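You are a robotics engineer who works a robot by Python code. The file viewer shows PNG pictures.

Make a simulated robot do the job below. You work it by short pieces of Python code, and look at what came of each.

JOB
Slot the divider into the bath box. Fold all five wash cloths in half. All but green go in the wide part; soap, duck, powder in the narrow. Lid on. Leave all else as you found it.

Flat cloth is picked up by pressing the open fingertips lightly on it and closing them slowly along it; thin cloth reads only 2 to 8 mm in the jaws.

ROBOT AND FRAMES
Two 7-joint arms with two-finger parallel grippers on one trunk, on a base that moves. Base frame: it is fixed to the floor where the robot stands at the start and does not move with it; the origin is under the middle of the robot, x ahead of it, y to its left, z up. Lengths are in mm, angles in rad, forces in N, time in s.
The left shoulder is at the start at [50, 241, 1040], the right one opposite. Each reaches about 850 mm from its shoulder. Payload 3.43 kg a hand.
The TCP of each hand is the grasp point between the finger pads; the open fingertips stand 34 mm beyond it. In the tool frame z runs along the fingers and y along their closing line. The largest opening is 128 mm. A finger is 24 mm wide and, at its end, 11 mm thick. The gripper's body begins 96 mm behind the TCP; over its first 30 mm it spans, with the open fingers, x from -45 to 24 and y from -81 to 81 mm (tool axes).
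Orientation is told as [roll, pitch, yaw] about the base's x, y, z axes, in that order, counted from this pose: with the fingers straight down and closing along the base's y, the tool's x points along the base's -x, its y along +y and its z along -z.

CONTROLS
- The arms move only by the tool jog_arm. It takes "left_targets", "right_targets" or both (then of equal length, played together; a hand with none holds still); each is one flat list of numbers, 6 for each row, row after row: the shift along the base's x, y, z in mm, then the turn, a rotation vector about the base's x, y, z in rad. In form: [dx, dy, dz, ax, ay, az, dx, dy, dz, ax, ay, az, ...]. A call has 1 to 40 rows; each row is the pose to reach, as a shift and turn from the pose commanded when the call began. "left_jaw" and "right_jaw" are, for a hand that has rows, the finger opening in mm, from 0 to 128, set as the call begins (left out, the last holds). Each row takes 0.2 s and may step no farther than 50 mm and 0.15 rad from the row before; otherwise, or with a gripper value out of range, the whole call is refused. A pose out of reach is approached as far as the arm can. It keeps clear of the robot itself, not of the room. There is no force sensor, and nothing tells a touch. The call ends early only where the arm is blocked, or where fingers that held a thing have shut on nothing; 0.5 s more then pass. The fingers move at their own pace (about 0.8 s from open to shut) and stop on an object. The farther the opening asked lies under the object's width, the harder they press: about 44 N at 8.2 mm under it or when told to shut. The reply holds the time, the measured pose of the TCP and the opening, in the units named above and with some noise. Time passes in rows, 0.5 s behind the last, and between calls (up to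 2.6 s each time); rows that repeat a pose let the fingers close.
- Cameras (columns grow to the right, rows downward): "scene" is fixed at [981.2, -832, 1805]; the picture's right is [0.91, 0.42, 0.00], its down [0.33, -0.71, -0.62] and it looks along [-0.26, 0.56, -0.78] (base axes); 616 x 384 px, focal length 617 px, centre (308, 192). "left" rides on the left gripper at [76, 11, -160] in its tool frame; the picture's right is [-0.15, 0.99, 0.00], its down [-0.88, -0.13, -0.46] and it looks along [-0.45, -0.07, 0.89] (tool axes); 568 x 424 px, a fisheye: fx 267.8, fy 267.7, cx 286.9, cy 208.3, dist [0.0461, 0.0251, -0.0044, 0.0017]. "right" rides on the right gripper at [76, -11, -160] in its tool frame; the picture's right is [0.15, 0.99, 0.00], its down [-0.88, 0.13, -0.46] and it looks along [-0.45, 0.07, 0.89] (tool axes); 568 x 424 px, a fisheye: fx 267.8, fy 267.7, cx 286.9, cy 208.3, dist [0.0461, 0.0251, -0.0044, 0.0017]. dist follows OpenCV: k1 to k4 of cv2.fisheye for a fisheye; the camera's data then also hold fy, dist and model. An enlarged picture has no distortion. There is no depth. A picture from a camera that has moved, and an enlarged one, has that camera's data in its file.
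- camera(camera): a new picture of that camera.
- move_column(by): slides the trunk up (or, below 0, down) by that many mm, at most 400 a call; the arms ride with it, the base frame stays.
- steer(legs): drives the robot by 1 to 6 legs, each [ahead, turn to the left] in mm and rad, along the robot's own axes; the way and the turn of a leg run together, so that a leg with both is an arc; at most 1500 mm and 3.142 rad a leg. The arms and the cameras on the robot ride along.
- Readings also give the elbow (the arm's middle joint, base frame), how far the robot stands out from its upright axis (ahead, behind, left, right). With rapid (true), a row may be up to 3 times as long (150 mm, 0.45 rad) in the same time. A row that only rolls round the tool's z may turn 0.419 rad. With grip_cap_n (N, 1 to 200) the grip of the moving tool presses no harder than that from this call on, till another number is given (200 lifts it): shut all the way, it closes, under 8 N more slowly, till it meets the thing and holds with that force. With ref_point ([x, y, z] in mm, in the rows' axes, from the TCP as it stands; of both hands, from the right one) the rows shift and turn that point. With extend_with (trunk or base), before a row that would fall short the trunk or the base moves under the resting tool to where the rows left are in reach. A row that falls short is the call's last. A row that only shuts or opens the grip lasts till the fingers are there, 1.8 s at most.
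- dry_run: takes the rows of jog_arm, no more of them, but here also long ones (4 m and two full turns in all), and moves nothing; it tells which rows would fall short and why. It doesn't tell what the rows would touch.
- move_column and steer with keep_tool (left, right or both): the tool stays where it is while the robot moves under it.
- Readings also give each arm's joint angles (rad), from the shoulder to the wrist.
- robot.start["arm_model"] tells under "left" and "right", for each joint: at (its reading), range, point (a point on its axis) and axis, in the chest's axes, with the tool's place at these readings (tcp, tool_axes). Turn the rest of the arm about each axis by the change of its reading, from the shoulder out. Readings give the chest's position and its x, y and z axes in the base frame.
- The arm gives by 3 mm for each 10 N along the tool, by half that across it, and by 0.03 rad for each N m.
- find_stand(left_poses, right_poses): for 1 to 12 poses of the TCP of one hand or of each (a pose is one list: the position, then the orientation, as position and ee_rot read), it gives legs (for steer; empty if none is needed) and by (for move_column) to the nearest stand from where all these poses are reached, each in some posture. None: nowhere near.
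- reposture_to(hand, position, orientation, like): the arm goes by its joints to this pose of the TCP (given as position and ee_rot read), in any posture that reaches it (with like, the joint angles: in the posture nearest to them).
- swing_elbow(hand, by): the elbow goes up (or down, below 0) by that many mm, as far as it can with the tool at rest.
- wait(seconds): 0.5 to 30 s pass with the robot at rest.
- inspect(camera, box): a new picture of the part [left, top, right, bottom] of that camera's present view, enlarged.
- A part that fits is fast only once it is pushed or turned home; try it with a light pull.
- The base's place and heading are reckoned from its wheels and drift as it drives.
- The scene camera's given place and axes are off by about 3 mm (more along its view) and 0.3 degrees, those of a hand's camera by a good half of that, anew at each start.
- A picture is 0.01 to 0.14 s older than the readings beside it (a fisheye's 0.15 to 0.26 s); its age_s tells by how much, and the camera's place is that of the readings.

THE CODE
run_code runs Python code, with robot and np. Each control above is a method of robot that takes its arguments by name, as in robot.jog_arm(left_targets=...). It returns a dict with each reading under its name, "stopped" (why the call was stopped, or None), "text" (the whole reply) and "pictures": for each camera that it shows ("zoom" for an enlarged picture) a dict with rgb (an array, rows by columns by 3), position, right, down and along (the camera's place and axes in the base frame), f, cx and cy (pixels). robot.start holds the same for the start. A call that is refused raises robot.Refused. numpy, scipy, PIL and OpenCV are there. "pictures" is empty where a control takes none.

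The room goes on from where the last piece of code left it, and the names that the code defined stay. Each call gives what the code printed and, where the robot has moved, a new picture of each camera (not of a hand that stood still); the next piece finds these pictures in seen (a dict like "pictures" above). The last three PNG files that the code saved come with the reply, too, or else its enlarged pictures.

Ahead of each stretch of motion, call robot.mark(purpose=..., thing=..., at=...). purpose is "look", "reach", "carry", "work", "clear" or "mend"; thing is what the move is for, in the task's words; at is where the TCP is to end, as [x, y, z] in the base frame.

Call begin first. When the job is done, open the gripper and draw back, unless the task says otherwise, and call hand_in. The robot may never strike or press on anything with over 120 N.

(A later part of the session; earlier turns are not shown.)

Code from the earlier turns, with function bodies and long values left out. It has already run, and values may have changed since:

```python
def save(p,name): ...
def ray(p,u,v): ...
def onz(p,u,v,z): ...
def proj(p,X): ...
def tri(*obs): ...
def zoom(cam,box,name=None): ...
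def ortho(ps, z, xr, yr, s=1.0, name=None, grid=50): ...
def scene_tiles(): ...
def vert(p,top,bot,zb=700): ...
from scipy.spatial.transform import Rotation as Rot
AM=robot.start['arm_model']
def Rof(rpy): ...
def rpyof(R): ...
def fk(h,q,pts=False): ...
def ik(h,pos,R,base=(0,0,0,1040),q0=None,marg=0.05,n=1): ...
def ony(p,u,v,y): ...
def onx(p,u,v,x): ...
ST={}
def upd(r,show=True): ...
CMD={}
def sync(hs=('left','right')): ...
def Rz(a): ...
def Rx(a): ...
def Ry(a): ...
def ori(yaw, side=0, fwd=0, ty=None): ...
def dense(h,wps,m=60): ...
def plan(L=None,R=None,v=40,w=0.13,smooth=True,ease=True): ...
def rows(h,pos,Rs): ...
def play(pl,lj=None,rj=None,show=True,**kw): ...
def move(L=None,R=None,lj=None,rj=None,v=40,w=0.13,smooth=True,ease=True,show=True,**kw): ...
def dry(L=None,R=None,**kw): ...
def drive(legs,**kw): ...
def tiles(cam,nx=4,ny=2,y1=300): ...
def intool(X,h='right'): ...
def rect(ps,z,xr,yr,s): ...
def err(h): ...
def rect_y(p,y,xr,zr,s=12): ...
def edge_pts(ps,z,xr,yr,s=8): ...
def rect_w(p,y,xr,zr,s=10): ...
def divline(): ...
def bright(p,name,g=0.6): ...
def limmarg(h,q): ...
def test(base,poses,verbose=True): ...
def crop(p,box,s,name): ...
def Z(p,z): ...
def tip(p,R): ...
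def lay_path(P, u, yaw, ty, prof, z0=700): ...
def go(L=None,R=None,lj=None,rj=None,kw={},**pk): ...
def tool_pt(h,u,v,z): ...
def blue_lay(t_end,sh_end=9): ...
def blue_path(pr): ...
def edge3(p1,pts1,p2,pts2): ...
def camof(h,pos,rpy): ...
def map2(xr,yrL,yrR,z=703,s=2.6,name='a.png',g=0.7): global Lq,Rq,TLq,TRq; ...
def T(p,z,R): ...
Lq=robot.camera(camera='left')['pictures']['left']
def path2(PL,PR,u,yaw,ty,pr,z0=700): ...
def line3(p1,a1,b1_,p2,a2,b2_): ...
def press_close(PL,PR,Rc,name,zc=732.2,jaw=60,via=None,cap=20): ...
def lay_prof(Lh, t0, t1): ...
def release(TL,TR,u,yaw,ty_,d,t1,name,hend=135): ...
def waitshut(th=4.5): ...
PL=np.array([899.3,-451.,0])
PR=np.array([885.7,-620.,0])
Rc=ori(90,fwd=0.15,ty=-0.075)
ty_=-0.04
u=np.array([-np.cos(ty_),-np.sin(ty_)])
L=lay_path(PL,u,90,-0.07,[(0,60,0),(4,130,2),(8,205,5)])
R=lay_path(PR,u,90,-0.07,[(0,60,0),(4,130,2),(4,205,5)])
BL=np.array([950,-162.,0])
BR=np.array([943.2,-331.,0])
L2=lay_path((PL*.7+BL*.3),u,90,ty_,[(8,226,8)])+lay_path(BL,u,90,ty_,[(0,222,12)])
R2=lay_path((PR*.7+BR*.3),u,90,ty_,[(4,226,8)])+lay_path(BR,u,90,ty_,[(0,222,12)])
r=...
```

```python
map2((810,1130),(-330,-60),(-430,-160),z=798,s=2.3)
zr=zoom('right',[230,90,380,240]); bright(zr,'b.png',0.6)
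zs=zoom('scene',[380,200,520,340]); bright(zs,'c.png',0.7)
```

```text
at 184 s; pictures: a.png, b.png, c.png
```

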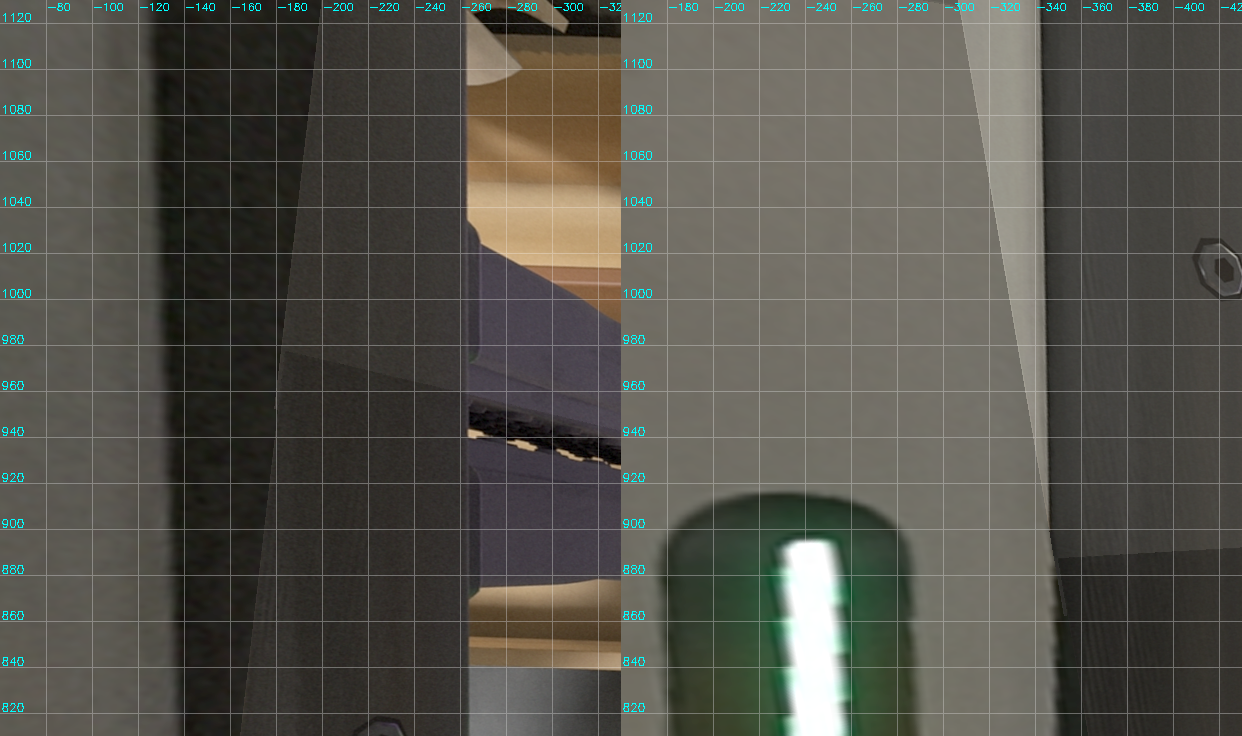

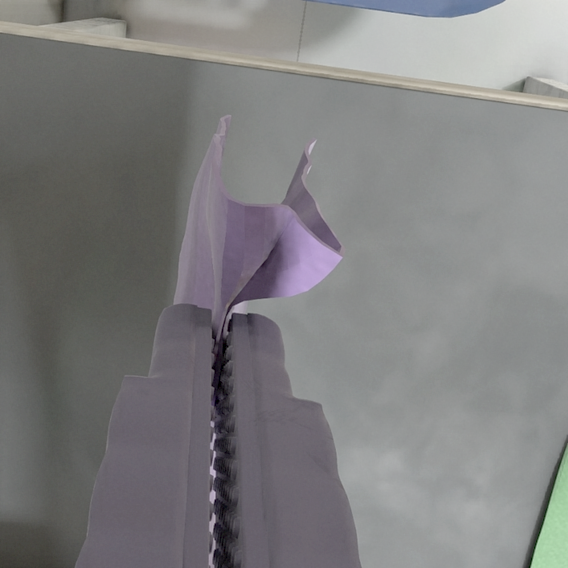

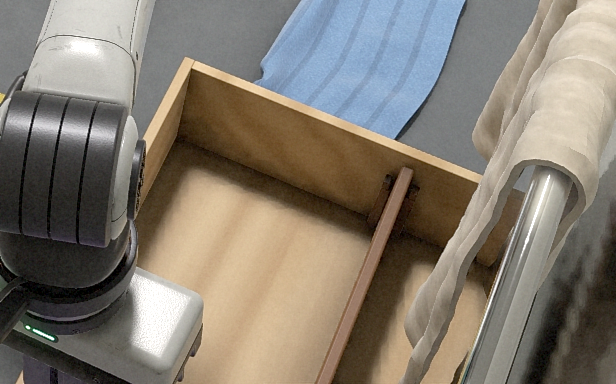

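```python
zb_=zoom('left',[140,150,370,280]); save(zb_,'a.png')
print('NR top',onz(Lq,349,184,798).round(),'FR top',onz(Lq,155,210,798).round())
def pair(PL,PR,u,yaw,ty,pr,z0=700,sp=(0,0)):
    out=[]
    for P,s in ((PL,-sp[0]),(PR,sp[1])):
        W=[]; uu=np.array([u[0],u[1],0.]); ax=np.cross([0,0,1.],uu)
        line=(np.array(PL)-PR)*[1,1,0]; line=line/np.linalg.norm(line); sax=np.cross(line,[0,0,1.])
        for d,h,t in pr:
            R=Rot.from_rotvec(ax*np.radians(t)).as_matrix()@Rot.from_rotvec(sax*np.radians(s)).as_matrix()@ori(yaw,ty=ty)
            W.append(tip(Z(P,z0+h)+uu*d,R))
        out.append(W)
    return out
for sp in [(0,0),(3,3),(5,5)]:
    L2,R2=pair(PL*.7+BL*.3,PR*.7+BR*.3,u,90,ty_,[(6,222,8)],sp=sp); a,b=pair(BL,BR,u,90,ty_,[(0,218,12),(-45,150,15),(-52,114,15),(20,85,14),(50,20,13)],sp=sp)
    print(sp,a[0][1][:,2],b[0][1][:,2]); dry(L2+a,R2+b,v=30)
```

```text
NR top [ 836. -394.  798.] FR top [1106. -404.  798.]
(0, 0) [ 0.208 -0.008 -0.978] [ 0.208 -0.008 -0.978]
20 rows: right hand would fall short: row 10, 11, 12, 13, 14, 15 (row 10: the arm would meet the robot's body; short by 6.0 mm and 0.0 rad; another posture of the arm reaches the last pose; with extend_with the robot looks for a place from which the rows are in reach)
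(3, 3) [ 0.205 -0.061 -0.977] [ 0.21   0.044 -0.977]
20 rows: right hand would fall short: row 11, 12, 13, 14, 15 (row 11: the arm would meet the robot's body; short by 3.0 mm and 0.0 rad; another posture of the arm reaches the last pose; with extend_with the robot looks for a place from which the rows are in reach)
(5, 5) [ 0.203 -0.095 -0.974] [ 0.21   0.079 -0.974]
20 rows: right hand would fall short: row 12, 13, 14, 15 (row 12: the arm would meet the robot's body; short by 6.0 mm and 0.0 rad; another posture of the arm reaches the last pose; with extend_with the robot looks for a place from which the rows are in reach)
at 184 s; pictures: scene, a.png
```

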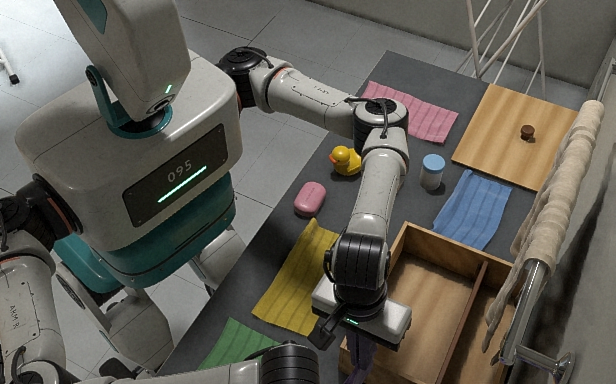

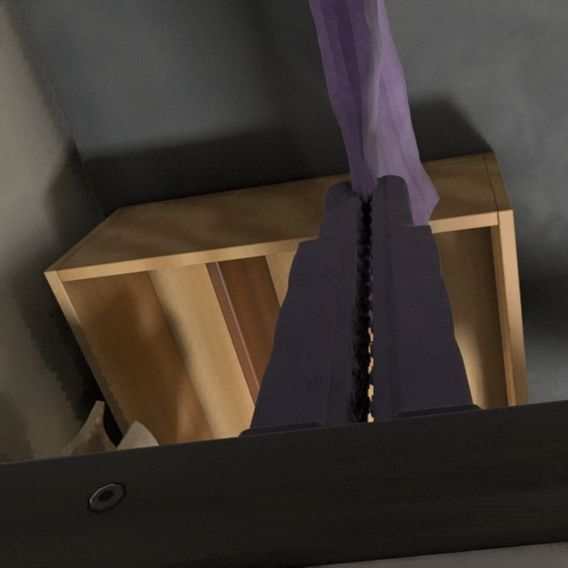

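```python
robot.mark(purpose='carry',thing='purple wash cloth',at=[943,-331,950])
L,R=pair(np.array([905,-375.,0]),np.array([880,-542.5,0]),u,90,-0.14,[(0,222,7)])
r=go([([893,-445,953],None)]+L,[([879,-613,953],None)]+R,v=[15,30])
if r:
    drive([[0,0.25]])
    L,R=pair(BL,BR,u,90,ty_,[(0,218,12)])
    a,b=pair(BL,BR,u,90,ty_,[(-45,150,15),(-52,114,15),(20,85,14),(50,20,13)])
    dry(L+a,R+b,v=30)
    r=go(L,R,v=25)
```

```text
stopped: None | t 185.2
left [900.5, -375.1, 956.2] [-0.121, -0.014, 1.435] open 2.9 q [1.831, 0.337, -1.468, 1.389, -1.48, 1.772, -0.347] elb [799.0, -91.0, 1119.0]
right [876.1, -542.1, 956.2] [-0.119, -0.012, 1.429] open 2.9 q [1.761, 0.318, -1.372, 1.278, -1.548, 1.78, 2.388] elb [616.0, -709.0, 1101.0]
base [379.8, -301.7, -0.292] chest [380.3, -302.8, 1039.8]
left err [-0.4 -0.3  0.5] [0.002 0.    0.003] rows 5
right err [0.2 0.2 0.5] [ 0.     0.003 -0.003] rows 5
stopped: None | t 186.6
left [902.3, -244.8, 956.0] [-0.12, -0.016, 1.682] open 2.9 q [1.831, 0.335, -1.468, 1.386, -1.48, 1.772, -0.349] elb [734.0, 5.0, 1119.0]
right [920.4, -412.7, 955.9] [-0.119, -0.012, 1.679] open 2.9 q [1.761, 0.319, -1.372, 1.278, -1.548, 1.778, 2.386] elb [709.0, -638.0, 1100.0]
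base [380.5, -301.3, -0.047] chest [380.3, -303.0, 1039.8]
13 rows: every row is in reach
stopped: None | t 188.4
left [942.9, -161.0, 951.4] [-0.211, -0.002, 1.532] open 2.9 q [1.803, 0.555, -1.464, 1.45, -1.569, 1.691, -0.667] elb [714.0, 70.0, 1105.0]
right [936.2, -330.0, 951.6] [-0.215, 0.0, 1.531] open 2.9 q [1.782, 0.089, -1.415, 1.141, -1.639, 1.709, 2.611] elb [721.0, -568.0, 1108.0]
base [380.5, -301.2, -0.047] chest [380.3, -302.7, 1039.8]
left err [-0.   0.7  0.1] [ 0.002 -0.002  0.001] rows 5
right err [0.1 0.7 0.3] [-0.    -0.006  0.   ] rows 5
at 188 s; pictures: scene, right, left
```

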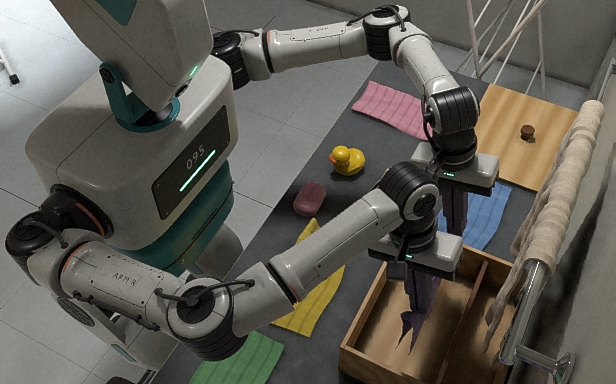

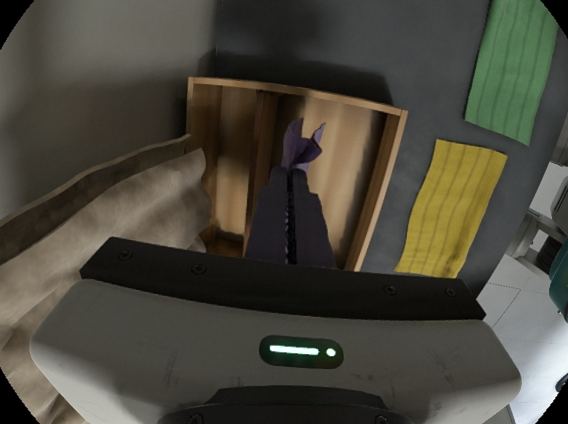

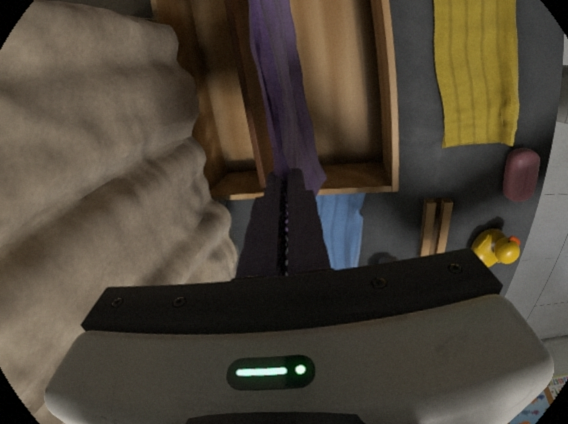

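```python
map2((810,1130),(-330,-60),(-430,-160),z=798,s=2.3)
zr=zoom('right',[230,90,380,240]); bright(zr,'b.png',0.6)
zs=zoom('scene',[380,200,520,340]); bright(zs,'c.png',0.7)
```

```text
at 189 s; pictures: a.png, b.png, c.png
```

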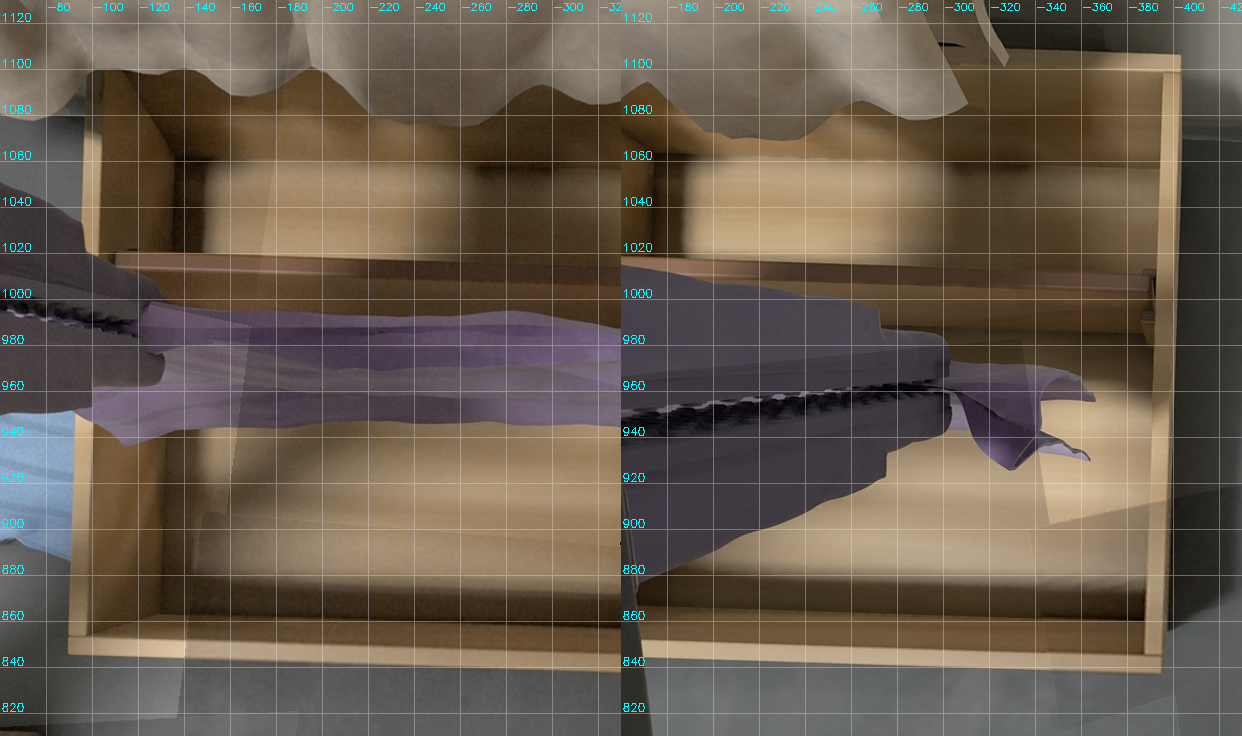

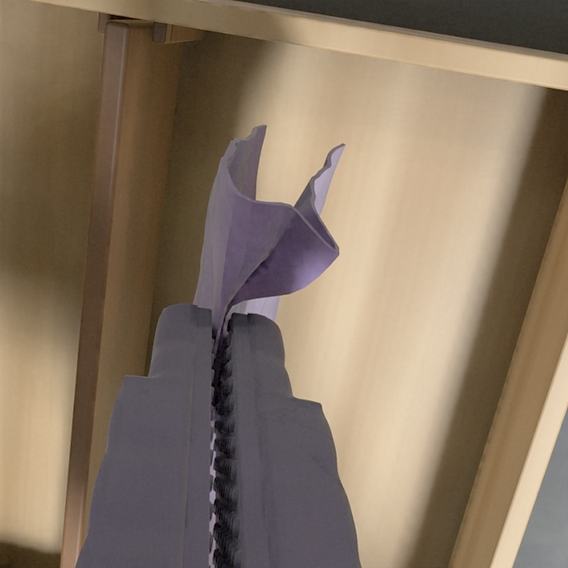

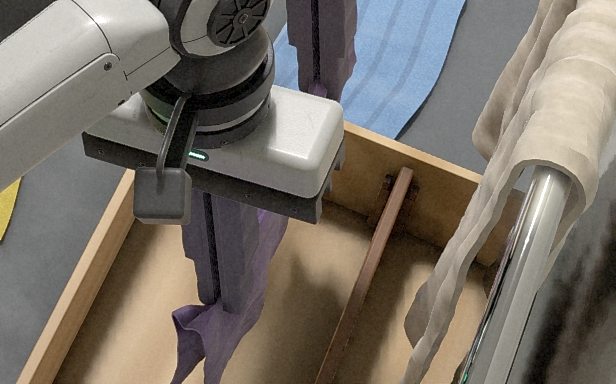

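```python
SL=np.array([1004,-163.5,0]);SR=np.array([997.5,-332.5,0]); ty_=-0.038; u=np.array([-np.cos(ty_),-np.sin(ty_)])
boxpr=[(22,185,14),(6,135,15),(0,113,15),(4,105,15),(28,92,15),(66,79,14),(90,50,13),(101,22,12),(104,13,12)]
L,R=pair(SL,SR,u,90,ty_,boxpr,z0=706)
robot.mark(purpose='carry',thing='purple wash cloth',at=list(R[-1][0].round()))
r=go(L,R,v=[25,22,14,10,20,22,20,18,12])
```

```text
stopped: None | t 192.9
left [892.6, -158.5, 752.5] [-0.208, 0.0, 1.534] open 2.9 q [1.492, 0.689, -1.646, 1.775, -1.845, 1.368, -0.44] elb [701.0, 106.0, 1018.0]
right [885.9, -327.7, 752.5] [-0.208, -0.002, 1.534] open 2.9 q [1.463, 0.202, -1.607, 1.489, -1.871, 1.445, 2.871] elb [722.0, -603.0, 1005.0]
base [380.5, -301.2, -0.047] chest [380.2, -302.6, 1039.0]
left err [-0.4  0.8  0.2] [0.    0.001 0.001] rows 16
right err [-0.6  0.6  0.2] [0.002 0.001 0.001] rows 16
at 193 s; pictures: scene, right, left
```

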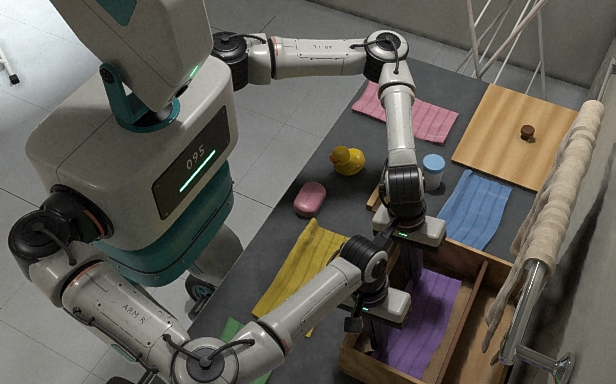

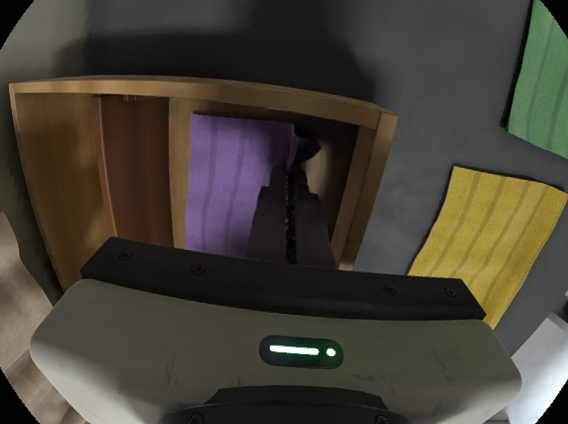

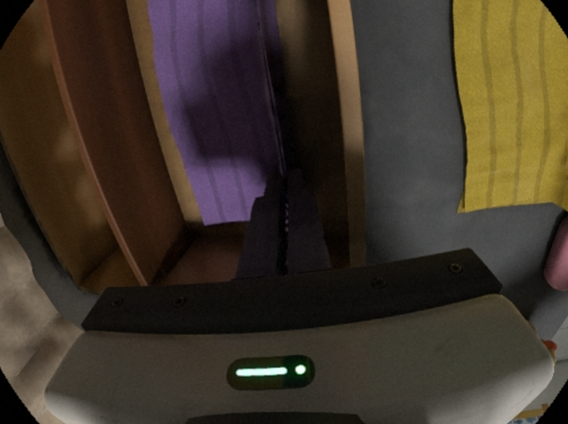

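```python
map2((840,1040),(-320,-80),(-410,-170),z=708,s=2.7,g=0.55)
zs=zoom('scene',[380,230,520,370]); bright(zs,'b.png',0.6)
```

```text
at 193 s; pictures: a.png, b.png
```

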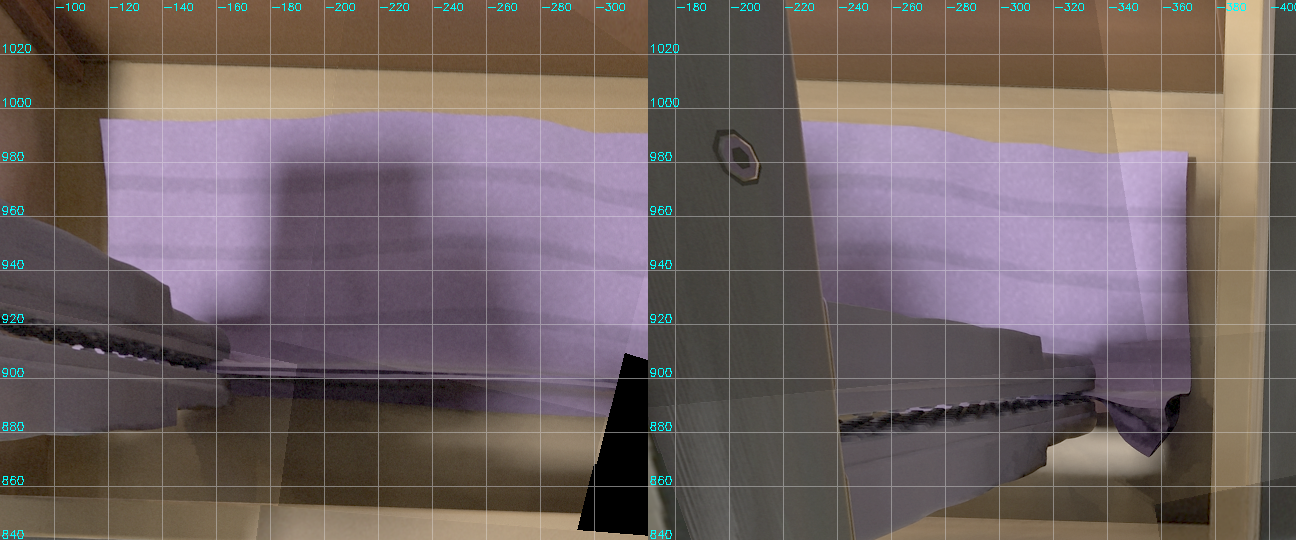

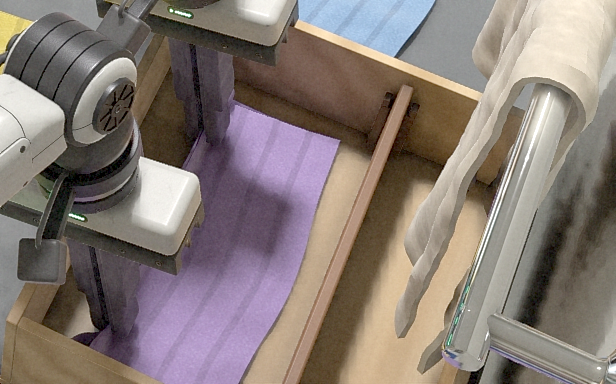

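```python
zr=zoom('right',[185,95,265,150]); bright(zr,'a.png',0.5)
zl=zoom('left',[180,180,260,240]); bright(zl,'b.png',0.5)
zs=zoom('scene',[430,265,470,295]); bright(zs,'c.png',0.5)
```

```text
at 193 s; pictures: a.png, b.png, c.png
```

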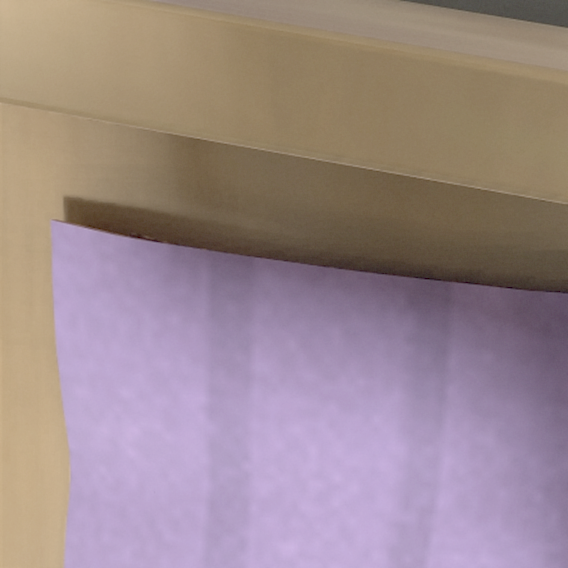

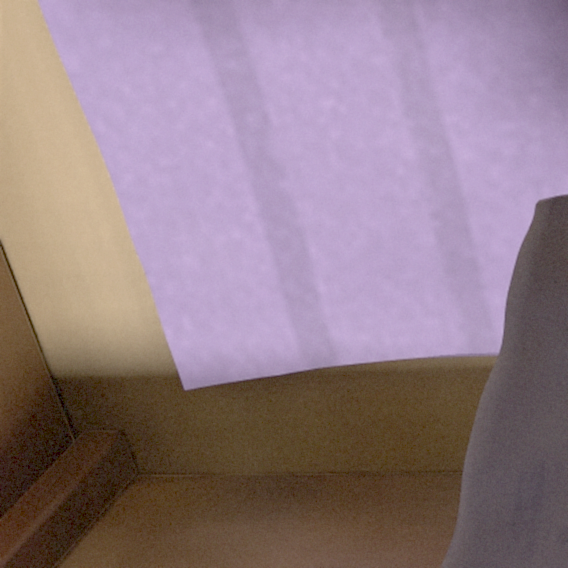

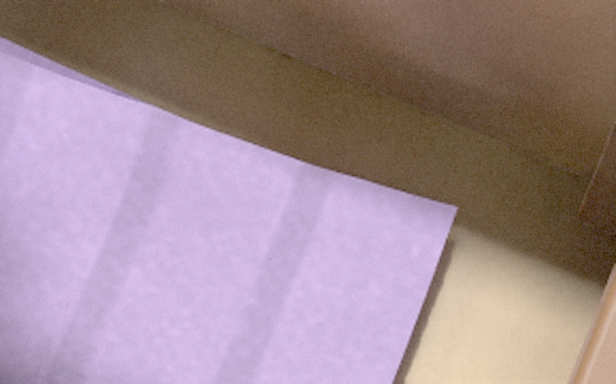

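```python
import inspect
Lq=robot.camera(camera='left')['pictures']['left']; Rq=robot.camera(camera='right')['pictures']['right']; Sq=robot.camera(camera='scene')['pictures']['scene']
bright(Lq,'l.png',.8); bright(Rq,'r.png',.8); crop(Sq,(0,0,616,384),2,'s.png')
```

```text
at 193 s; pictures: l.png, r.png, s.png
```

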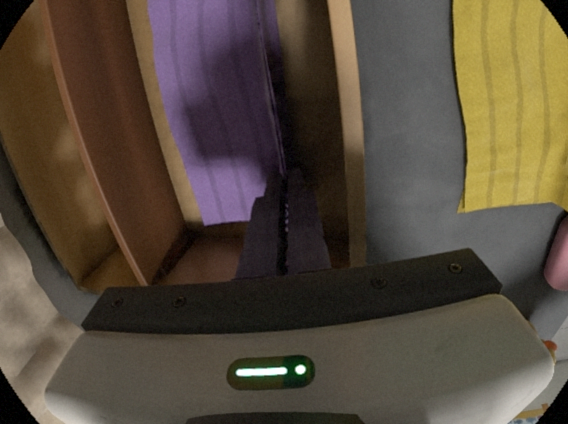

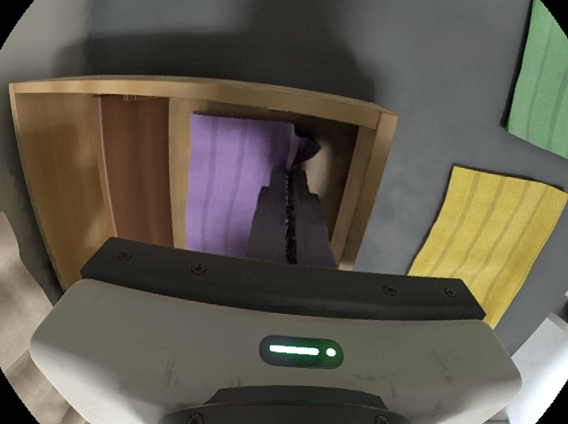

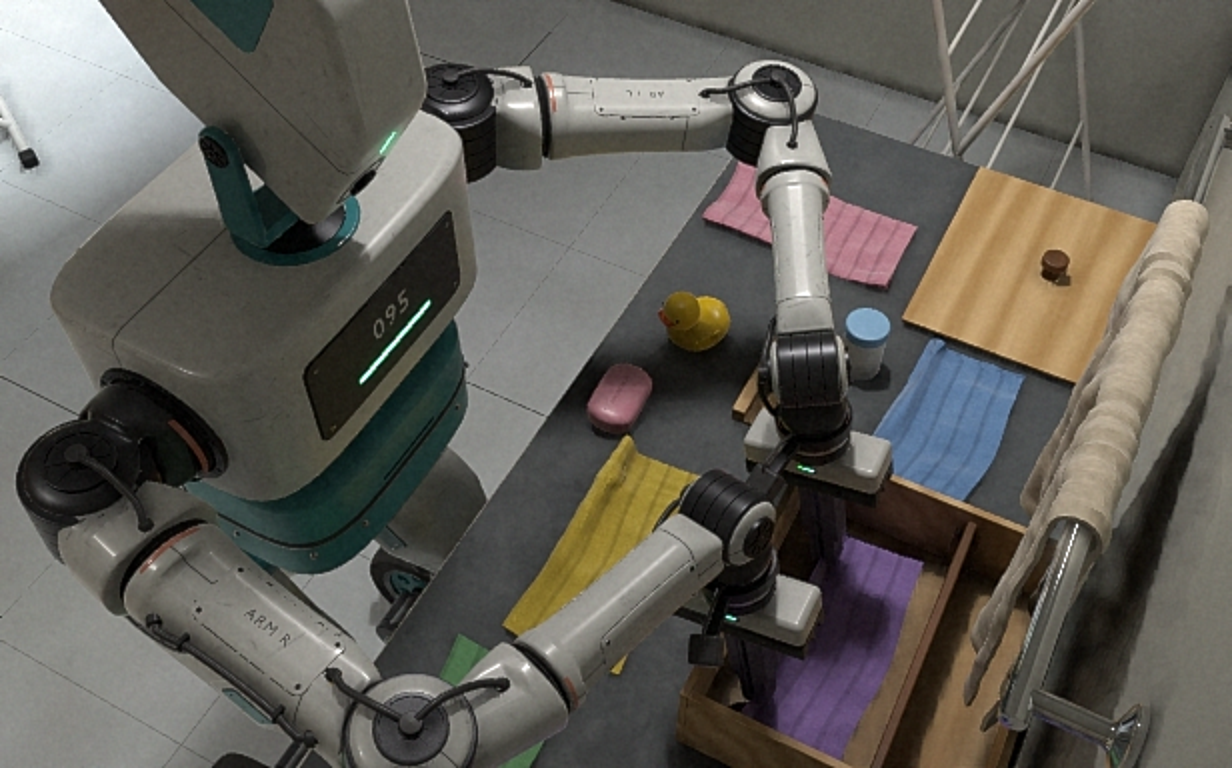

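```python
L,R=pair(SL,SR,u,90,ty_,[(108,36,11),(112,100,6),(125,150,0)],z0=706)
print([l[0].round() for l in L],[l[0].round() for l in R])
robot.mark(purpose='clear',thing='purple wash cloth',at=list(R[-1][0].round()))
move([(None,None)],[(None,None)],lj=14,rj=14,grip_cap_n=200,ease=False)
r=go(L,R,v=[15,30,35])
```

```text
[array([ 890., -159.,  775.]), array([ 889., -159.,  840.]), array([ 879., -159.,  890.])] [array([ 883., -328.,  775.]), array([ 882., -328.,  840.]), array([ 873., -328.,  890.])]
stopped: None | t 193.4
left [892.7, -158.4, 752.4] [-0.208, 0.0, 1.534] open 13.9 q [1.492, 0.689, -1.646, 1.773, -1.845, 1.368, -0.44] elb [701.0, 106.0, 1018.0]
right [886.5, -327.6, 752.4] [-0.208, -0.002, 1.534] open 13.9 q [1.463, 0.202, -1.606, 1.485, -1.871, 1.445, 2.868] elb [722.0, -603.0, 1005.0]
base [380.5, -301.2, -0.047] chest [380.3, -302.6, 1038.9]
left err [-0.3  0.9  0.1] [0.    0.001 0.001] rows 1
right err [-0.   0.7  0.1] [0.002 0.001 0.001] rows 1
stopped: None | t 195.5
left [878.8, -158.4, 890.2] [-0.002, 0.004, 1.534] open 13.9 q [1.705, 0.618, -1.485, 1.593, -1.456, 1.728, -0.571] elb [711.0, 87.0, 1076.0]
right [872.2, -327.1, 890.3] [0.0, 0.0, 1.534] open 13.9 q [1.66, 0.138, -1.414, 1.295, -1.531, 1.758, 2.726] elb [726.0, -583.0, 1070.0]
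base [380.5, -301.2, -0.047] chest [380.3, -302.6, 1038.9]
left err [-0.3  0.4  0.2] [-0.004 -0.002  0.001] rows 7
right err [-0.4  0.7  0.3] [ 0.    -0.     0.001] rows 7
at 195 s; pictures: scene, right, left
```

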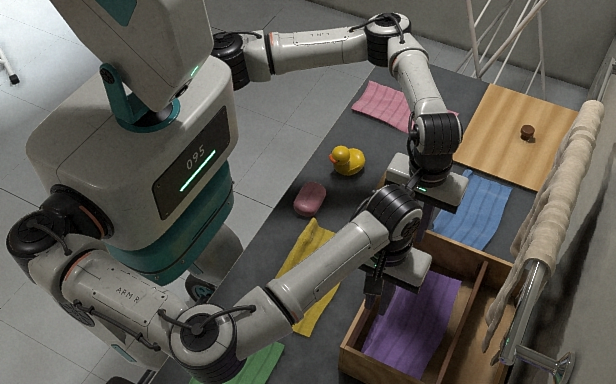

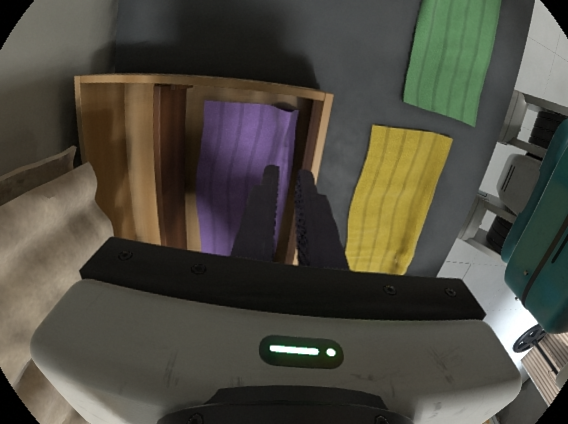

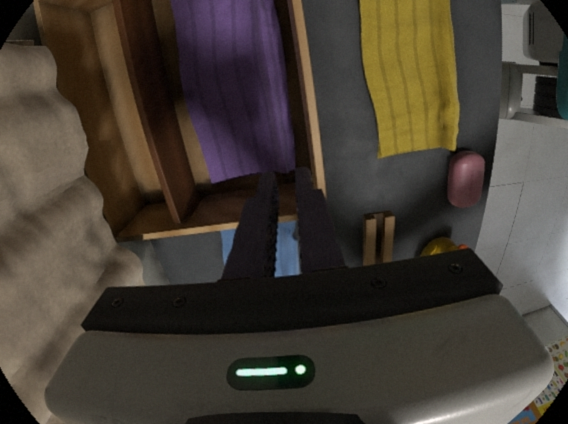

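```python
map2((600,1050),(-330,-70),(-420,-230),z=707,s=2.2,name='a.png')
z=zoom('scene',[340,240,490,384]); bright(z,'b.png',.7)
z=zoom('right',[180,80,330,200]); bright(z,'c.png',.6)
```

```text
at 195 s; pictures: a.png, b.png, c.png
```

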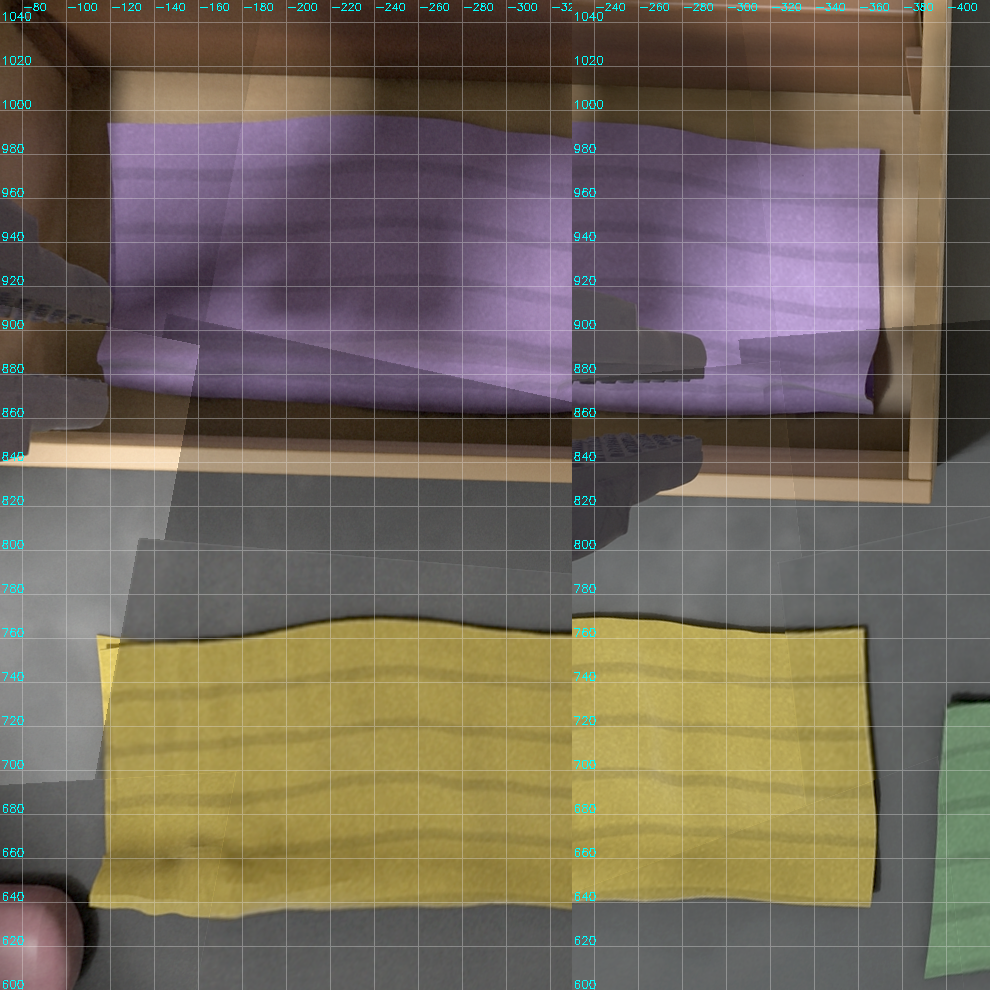

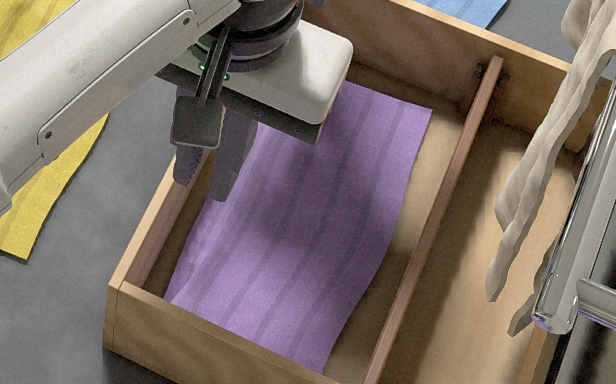

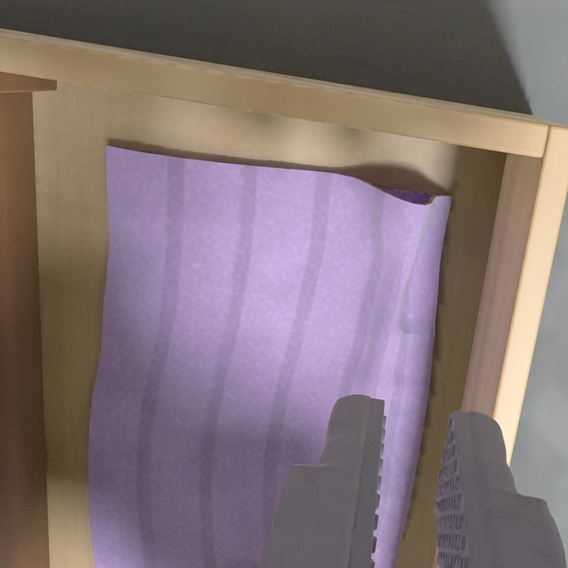

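```python
YL=np.array([652,-157,0.]);YR=np.array([650,-327,0.])
R90=ori(90,ty=-0.012)
dry([(Z(YL,830),R90),(Z(YL,734),R90)],[(Z(YR,830),R90),(Z(YR,734),R90)])
for base in [(380,-301,-0.047,1040),(380,-301,-0.047,1140),(380,-301,-0.047,1200),(300,-297,-0.047,1040),(290,-293,-0.25,1040),(250,-295,-0.047,1040),(200,-293,-0.047,1040)]:
    for h,P in (('left',YL),('right',YR)):
        for zz in (734,920):
            q,e=ik(h,Z(P,zz),R90,base=base,q0=ST[h+'_joint angles'])
            print(base,h,zz,q.round(2),round(e,1))
print(AM['right']['range'])
```

```text
12 rows: right hand would fall short: row 11, 12 (row 11: the arm would meet the robot's body; short by 12.0 mm and 0.0 rad; another posture of the arm reaches the last pose; with extend_with the robot looks for a place from which the rows are in reach)
(380, -301, -0.047, 1040) left 734 [ 1.35  0.83 -1.67  2.46 -1.87  1.53  0.11] 0.0
(380, -301, -0.047, 1040) left 920 [ 1.89  0.82 -1.39  2.4  -1.12  1.68  0.09] 0.0
(380, -301, -0.047, 1040) right 734 [ 2.44 -0.35 -2.44  2.15 -0.7   0.33  2.95] 1.9
(380, -301, -0.047, 1040) right 920 [ 2.6   0.16 -2.03  2.1  -0.66  1.02  2.95] 0.0
(380, -301, -0.047, 1140) left 734 [ 1.11  0.8  -1.79  2.3  -2.19  1.4   0.05] 0.0
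(380, -301, -0.047, 1140) left 920 [ 1.93  0.79 -1.85  2.46 -1.41  1.37  0.08] 6.1
(380, -301, -0.047, 1140) right 734 [ 0.55  0.24 -1.23  2.01 -2.51  1.92  2.95] 0.0
(380, -301, -0.047, 1140) right 920 [ 2.56 -0.09 -2.26  2.18 -0.7   0.63  2.95] 0.0
(380, -301, -0.047, 1200) left 734 [ 0.99  0.76 -1.83  2.15 -2.32  1.3   0.02] 0.0
(380, -301, -0.047, 1200) left 920 [ 1.57  0.81 -1.77  2.46 -1.71  1.45  0.13] 3.8
(380, -301, -0.047, 1200) right 734 [ 0.55  0.28 -1.36  1.88 -2.53  1.71  2.95] 0.0
(380, -301, -0.047, 1200) right 920 [ 2.5  -0.28 -2.39  2.17 -0.69  0.4   2.95] 0.0
(300, -297, -0.047, 1040) left 734 [ 1.41  0.79 -1.64  2.19 -1.78  1.48 -0.12] 0.0
(300, -297, -0.047, 1040) left 920 [ 1.81  0.77 -1.42  2.14 -1.25  1.74 -0.13] 0.0
(300, -297, -0.047, 1040) right 734 [ 0.92  0.23 -1.15  1.91 -2.12  1.96  2.95] 5.6
(300, -297, -0.047, 1040) right 920 [ 2.26  0.25 -1.9   1.87 -0.95  1.29  2.95] 0.0
(290, -293, -0.25, 1040) left 734 [ 1.4   1.06 -1.66  2.33 -1.8   1.46 -0.04] 0.0
(290, -293, -0.25, 1040) left 920 [ 1.83  1.03 -1.41  2.28 -1.21  1.77 -0.04] 0.0
(290, -293, -0.25, 1040) right 734 [ 1.34  0.08 -1.56  1.7  -1.8   1.59  2.95] 0.0
(290, -293, -0.25, 1040) right 920 [ 1.8   0.06 -1.43  1.65 -1.33  1.7   2.95] 0.0
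(250, -295, -0.047, 1040) left 734 [ 1.43  0.74 -1.64  2.01 -1.74  1.47 -0.26] 0.0
(250, -295, -0.047, 1040) left 920 [ 1.78  0.72 -1.43  1.96 -1.32  1.76 -0.27] 0.0
(250, -295, -0.047, 1040) right 734 [ 1.22  0.27 -1.39  1.74 -1.9   1.7   2.95] 0.0
(250, -295, -0.047, 1040) right 920 [ 1.91  0.28 -1.6   1.69 -1.23  1.6   2.95] 0.0
(200, -293, -0.047, 1040) left 734 [ 1.44  0.67 -1.63  1.8  -1.7   1.46 -0.4 ] 0.0
(200, -293, -0.047, 1040) left 920 [ 1.76  0.65 -1.45  1.76 -1.37  1.77 -0.4 ] 0.0
(200, -293, -0.047, 1040) right 734 [ 1.4   0.24 -1.58  1.54 -1.73  1.52  2.83] 0.0
(200, -293, -0.047, 1040) right 920 [ 1.7   0.21 -1.37  1.49 -1.46  1.81  2.84] 0.0
[[-1.15192, 2.96706], [-0.40143, 2.56563], [-2.56563, 2.56563], [0.03491, 2.51327], [-2.86234, 2.86234], [-2.00713, 2.00713], [-3.00197, 3.00197]]
at 195 s; pictures: scene
```

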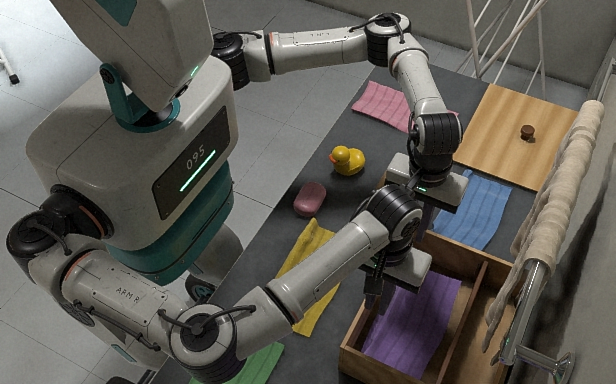

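```python
robot.mark(purpose='reach',thing='yellow wash cloth',at=[652,-327,734])
r=drive([[-170,0]])
L=[(np.array([665,-157,820.]),R90)];R=[(np.array([663,-327,820.]),R90)]
r=go(L,R,lj=32,rj=32,v=35)
```

```text
stopped: None | t 197.2
left [713.3, -148.9, 890.2] [-0.002, 0.002, 1.538] open 13.9 q [1.705, 0.618, -1.485, 1.593, -1.457, 1.728, -0.571] elb [545.0, 96.0, 1076.0]
right [707.3, -317.9, 890.1] [-0.002, 0.002, 1.538] open 13.9 q [1.66, 0.138, -1.414, 1.295, -1.532, 1.758, 2.726] elb [561.0, -575.0, 1070.0]
base [215.2, -295.9, -0.051] chest [215.1, -294.5, 1039.0]
stopped: None | t 199.0
left [665.1, -156.5, 819.6] [-0.002, 0.002, 1.557] open 31.9 q [1.585, 0.691, -1.536, 1.836, -1.55, 1.607, -0.394] elb [535.0, 115.0, 1043.0]
right [663.2, -326.7, 820.0] [-0.004, 0.002, 1.555] open 31.9 q [1.539, 0.243, -1.478, 1.567, -1.604, 1.656, 2.862] elb [557.0, -607.0, 1031.0]
base [216.9, -294.5, -0.05] chest [214.7, -294.4, 1039.0]
left err [ 0.1  0.5 -0.4] [-0.002 -0.002 -0.002] rows 4
right err [0.2 0.3 0. ] [-0.002 -0.004 -0.004] rows 4
at 199 s; pictures: scene, right, left
```

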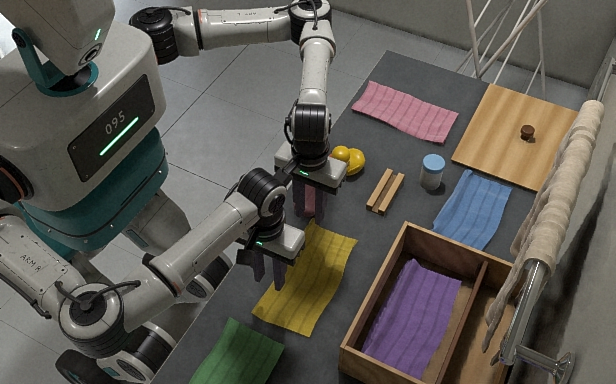

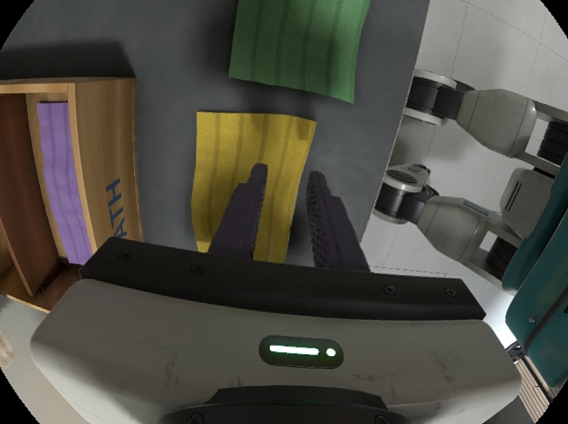

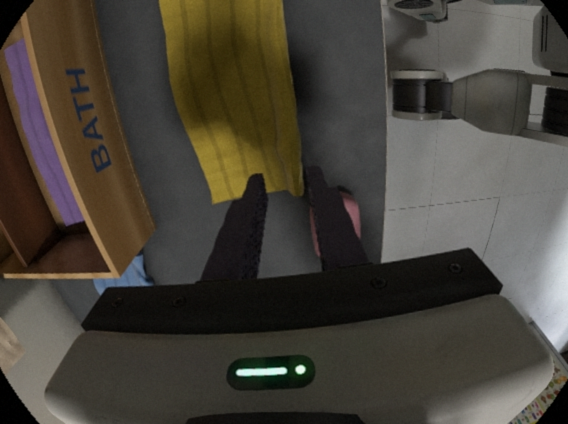

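```python
map2((600,790),(-260,-90),(-400,-280),z=703,s=3.4,name='a.png',g=.6)
z=zoom('scene',[245,205,365,345]); bright(z,'b.png',.7)
z=zoom('left',[200,60,340,210]); bright(z,'c.png',.55)
```

```text
at 199 s; pictures: a.png, b.png, c.png
```

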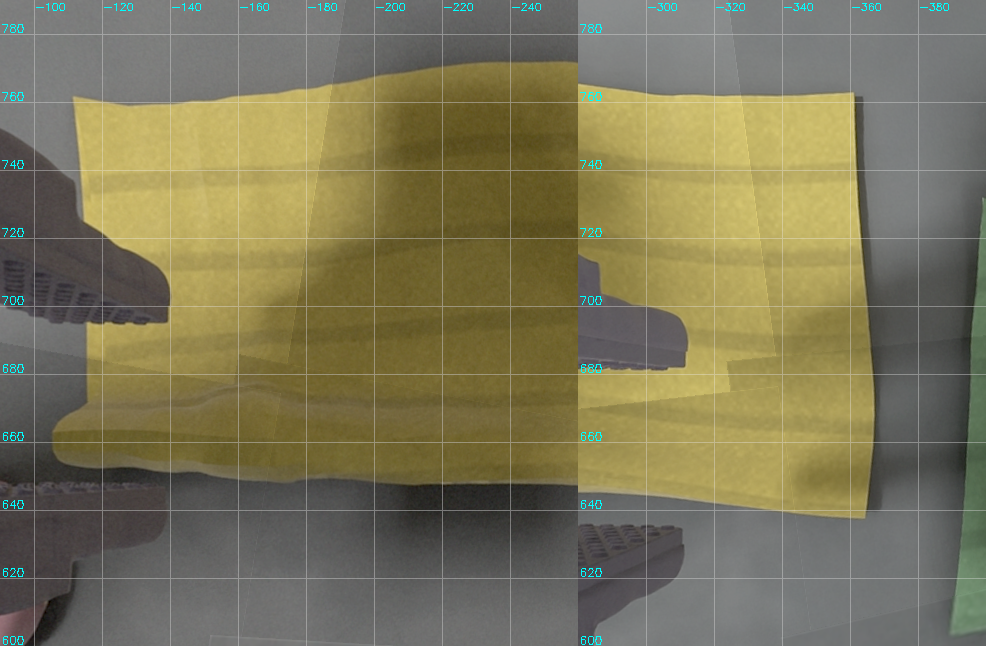

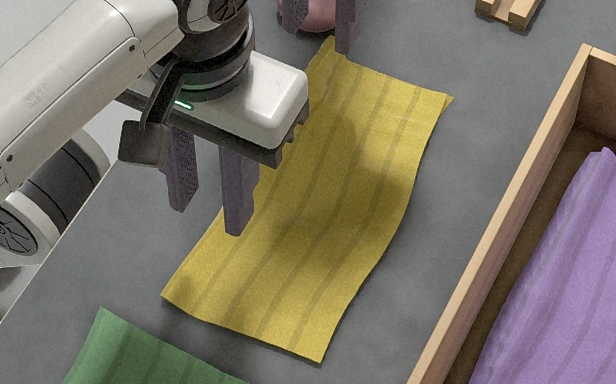

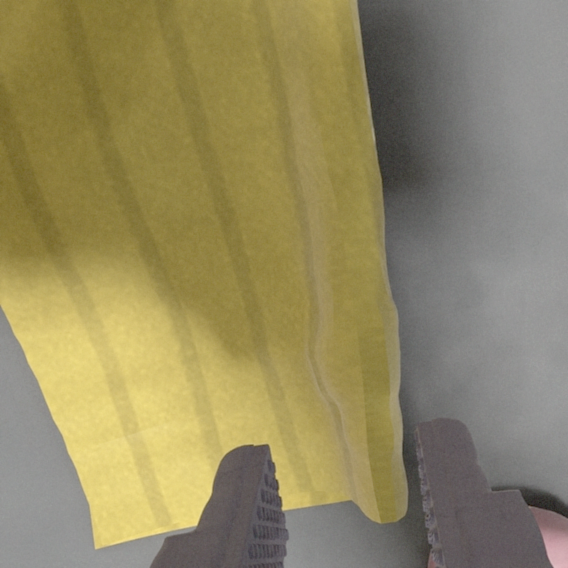

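```python
ty_=-0.012; u=np.array([-np.cos(ty_),-np.sin(ty_)])
PL=np.array([661,-156,0.]);PR=np.array([652,-325,0.])
L,R=pair(PL,PR,u,90,ty_,[(0,22,3),(0,0,3)])
print(L[-1][0],R[-1][0],L[-1][1][:,2])
r=go(L,R,lj=36,rj=32,v=[30,10])
```

```text
[ 659.221 -155.979  733.953] [ 650.221 -324.979  733.953] [ 0.052 -0.001 -0.999]
stopped: None | t 200.4
left [659.1, -155.7, 735.6] [-0.054, 0.0, 1.555] open 35.7 q [1.436, 0.707, -1.627, 1.887, -1.763, 1.449, -0.347] elb [530.0, 119.0, 1005.0]
right [650.6, -325.2, 735.5] [-0.056, -0.003, 1.555] open 31.9 q [1.407, 0.265, -1.59, 1.648, -1.785, 1.506, 2.932] elb [551.0, -613.0, 989.0]
base [216.9, -294.5, -0.05] chest [214.3, -294.5, 1039.1]
left err [-0.1  0.3  1.6] [-0.    -0.002 -0.004] rows 6
right err [ 0.4 -0.2  1.5] [ 0.003 -0.004 -0.004] rows 6
at 200 s; pictures: scene, right, left
```

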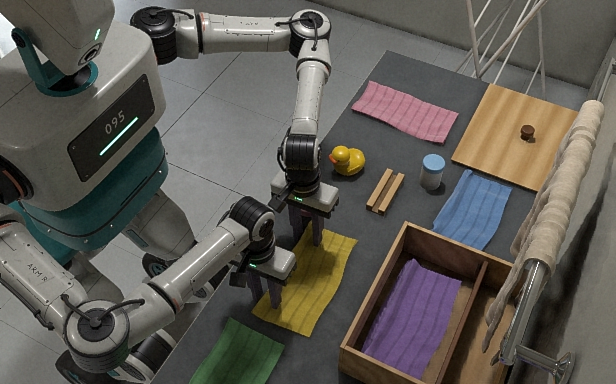

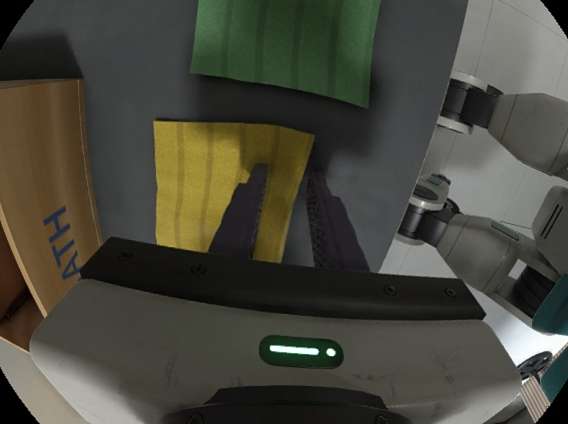

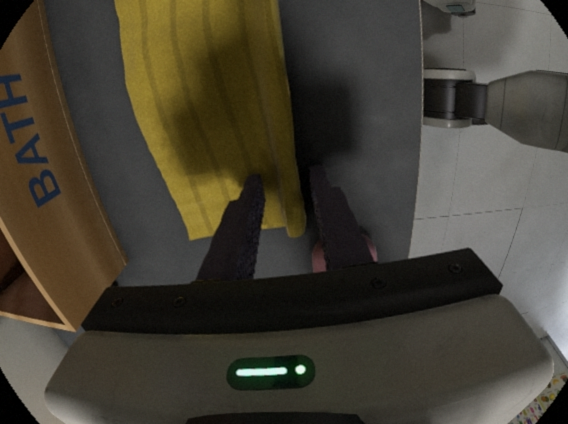

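```python
def shiftclose(dL,dR,dv,n,cap=18):
    dv=np.array([dv[0],dv[1],0.]); pl={}
    for h,d in (('left',dL),('right',dR)):
        p,Rm=CMD[h]
        pl[h]=(np.array([p+dv*d*(i+1)/n for i in range(n)]),np.array([Rm]*n))
    return play(pl,0,0,grip_cap_n=cap)
robot.mark(purpose='reach',thing='yellow wash cloth',at=[662,-325,734])
r=shiftclose(9,12,-u,12)
waitshut()
```

```text
stopped: None | t 204.1
left [668.7, -157.7, 736.1] [-0.056, 0.007, 1.553] open 2.3 q [1.436, 0.695, -1.62, 1.848, -1.758, 1.443, -0.374] elb [532.0, 116.0, 1004.0]
right [660.9, -324.3, 735.8] [-0.049, -0.007, 1.56] open 9.0 q [1.408, 0.253, -1.585, 1.597, -1.775, 1.503, 2.889] elb [552.0, -609.0, 989.0]
base [216.9, -294.5, -0.05] chest [214.0, -294.7, 1039.0]
left err [ 0.5 -1.6  2.1] [-0.007 -0.004 -0.006] rows 12
right err [-1.3  0.8  1.8] [0.007 0.003 0.001] rows 12
open 2.5 9.0 t 206.5
at 207 s; pictures: scene, right, left
```

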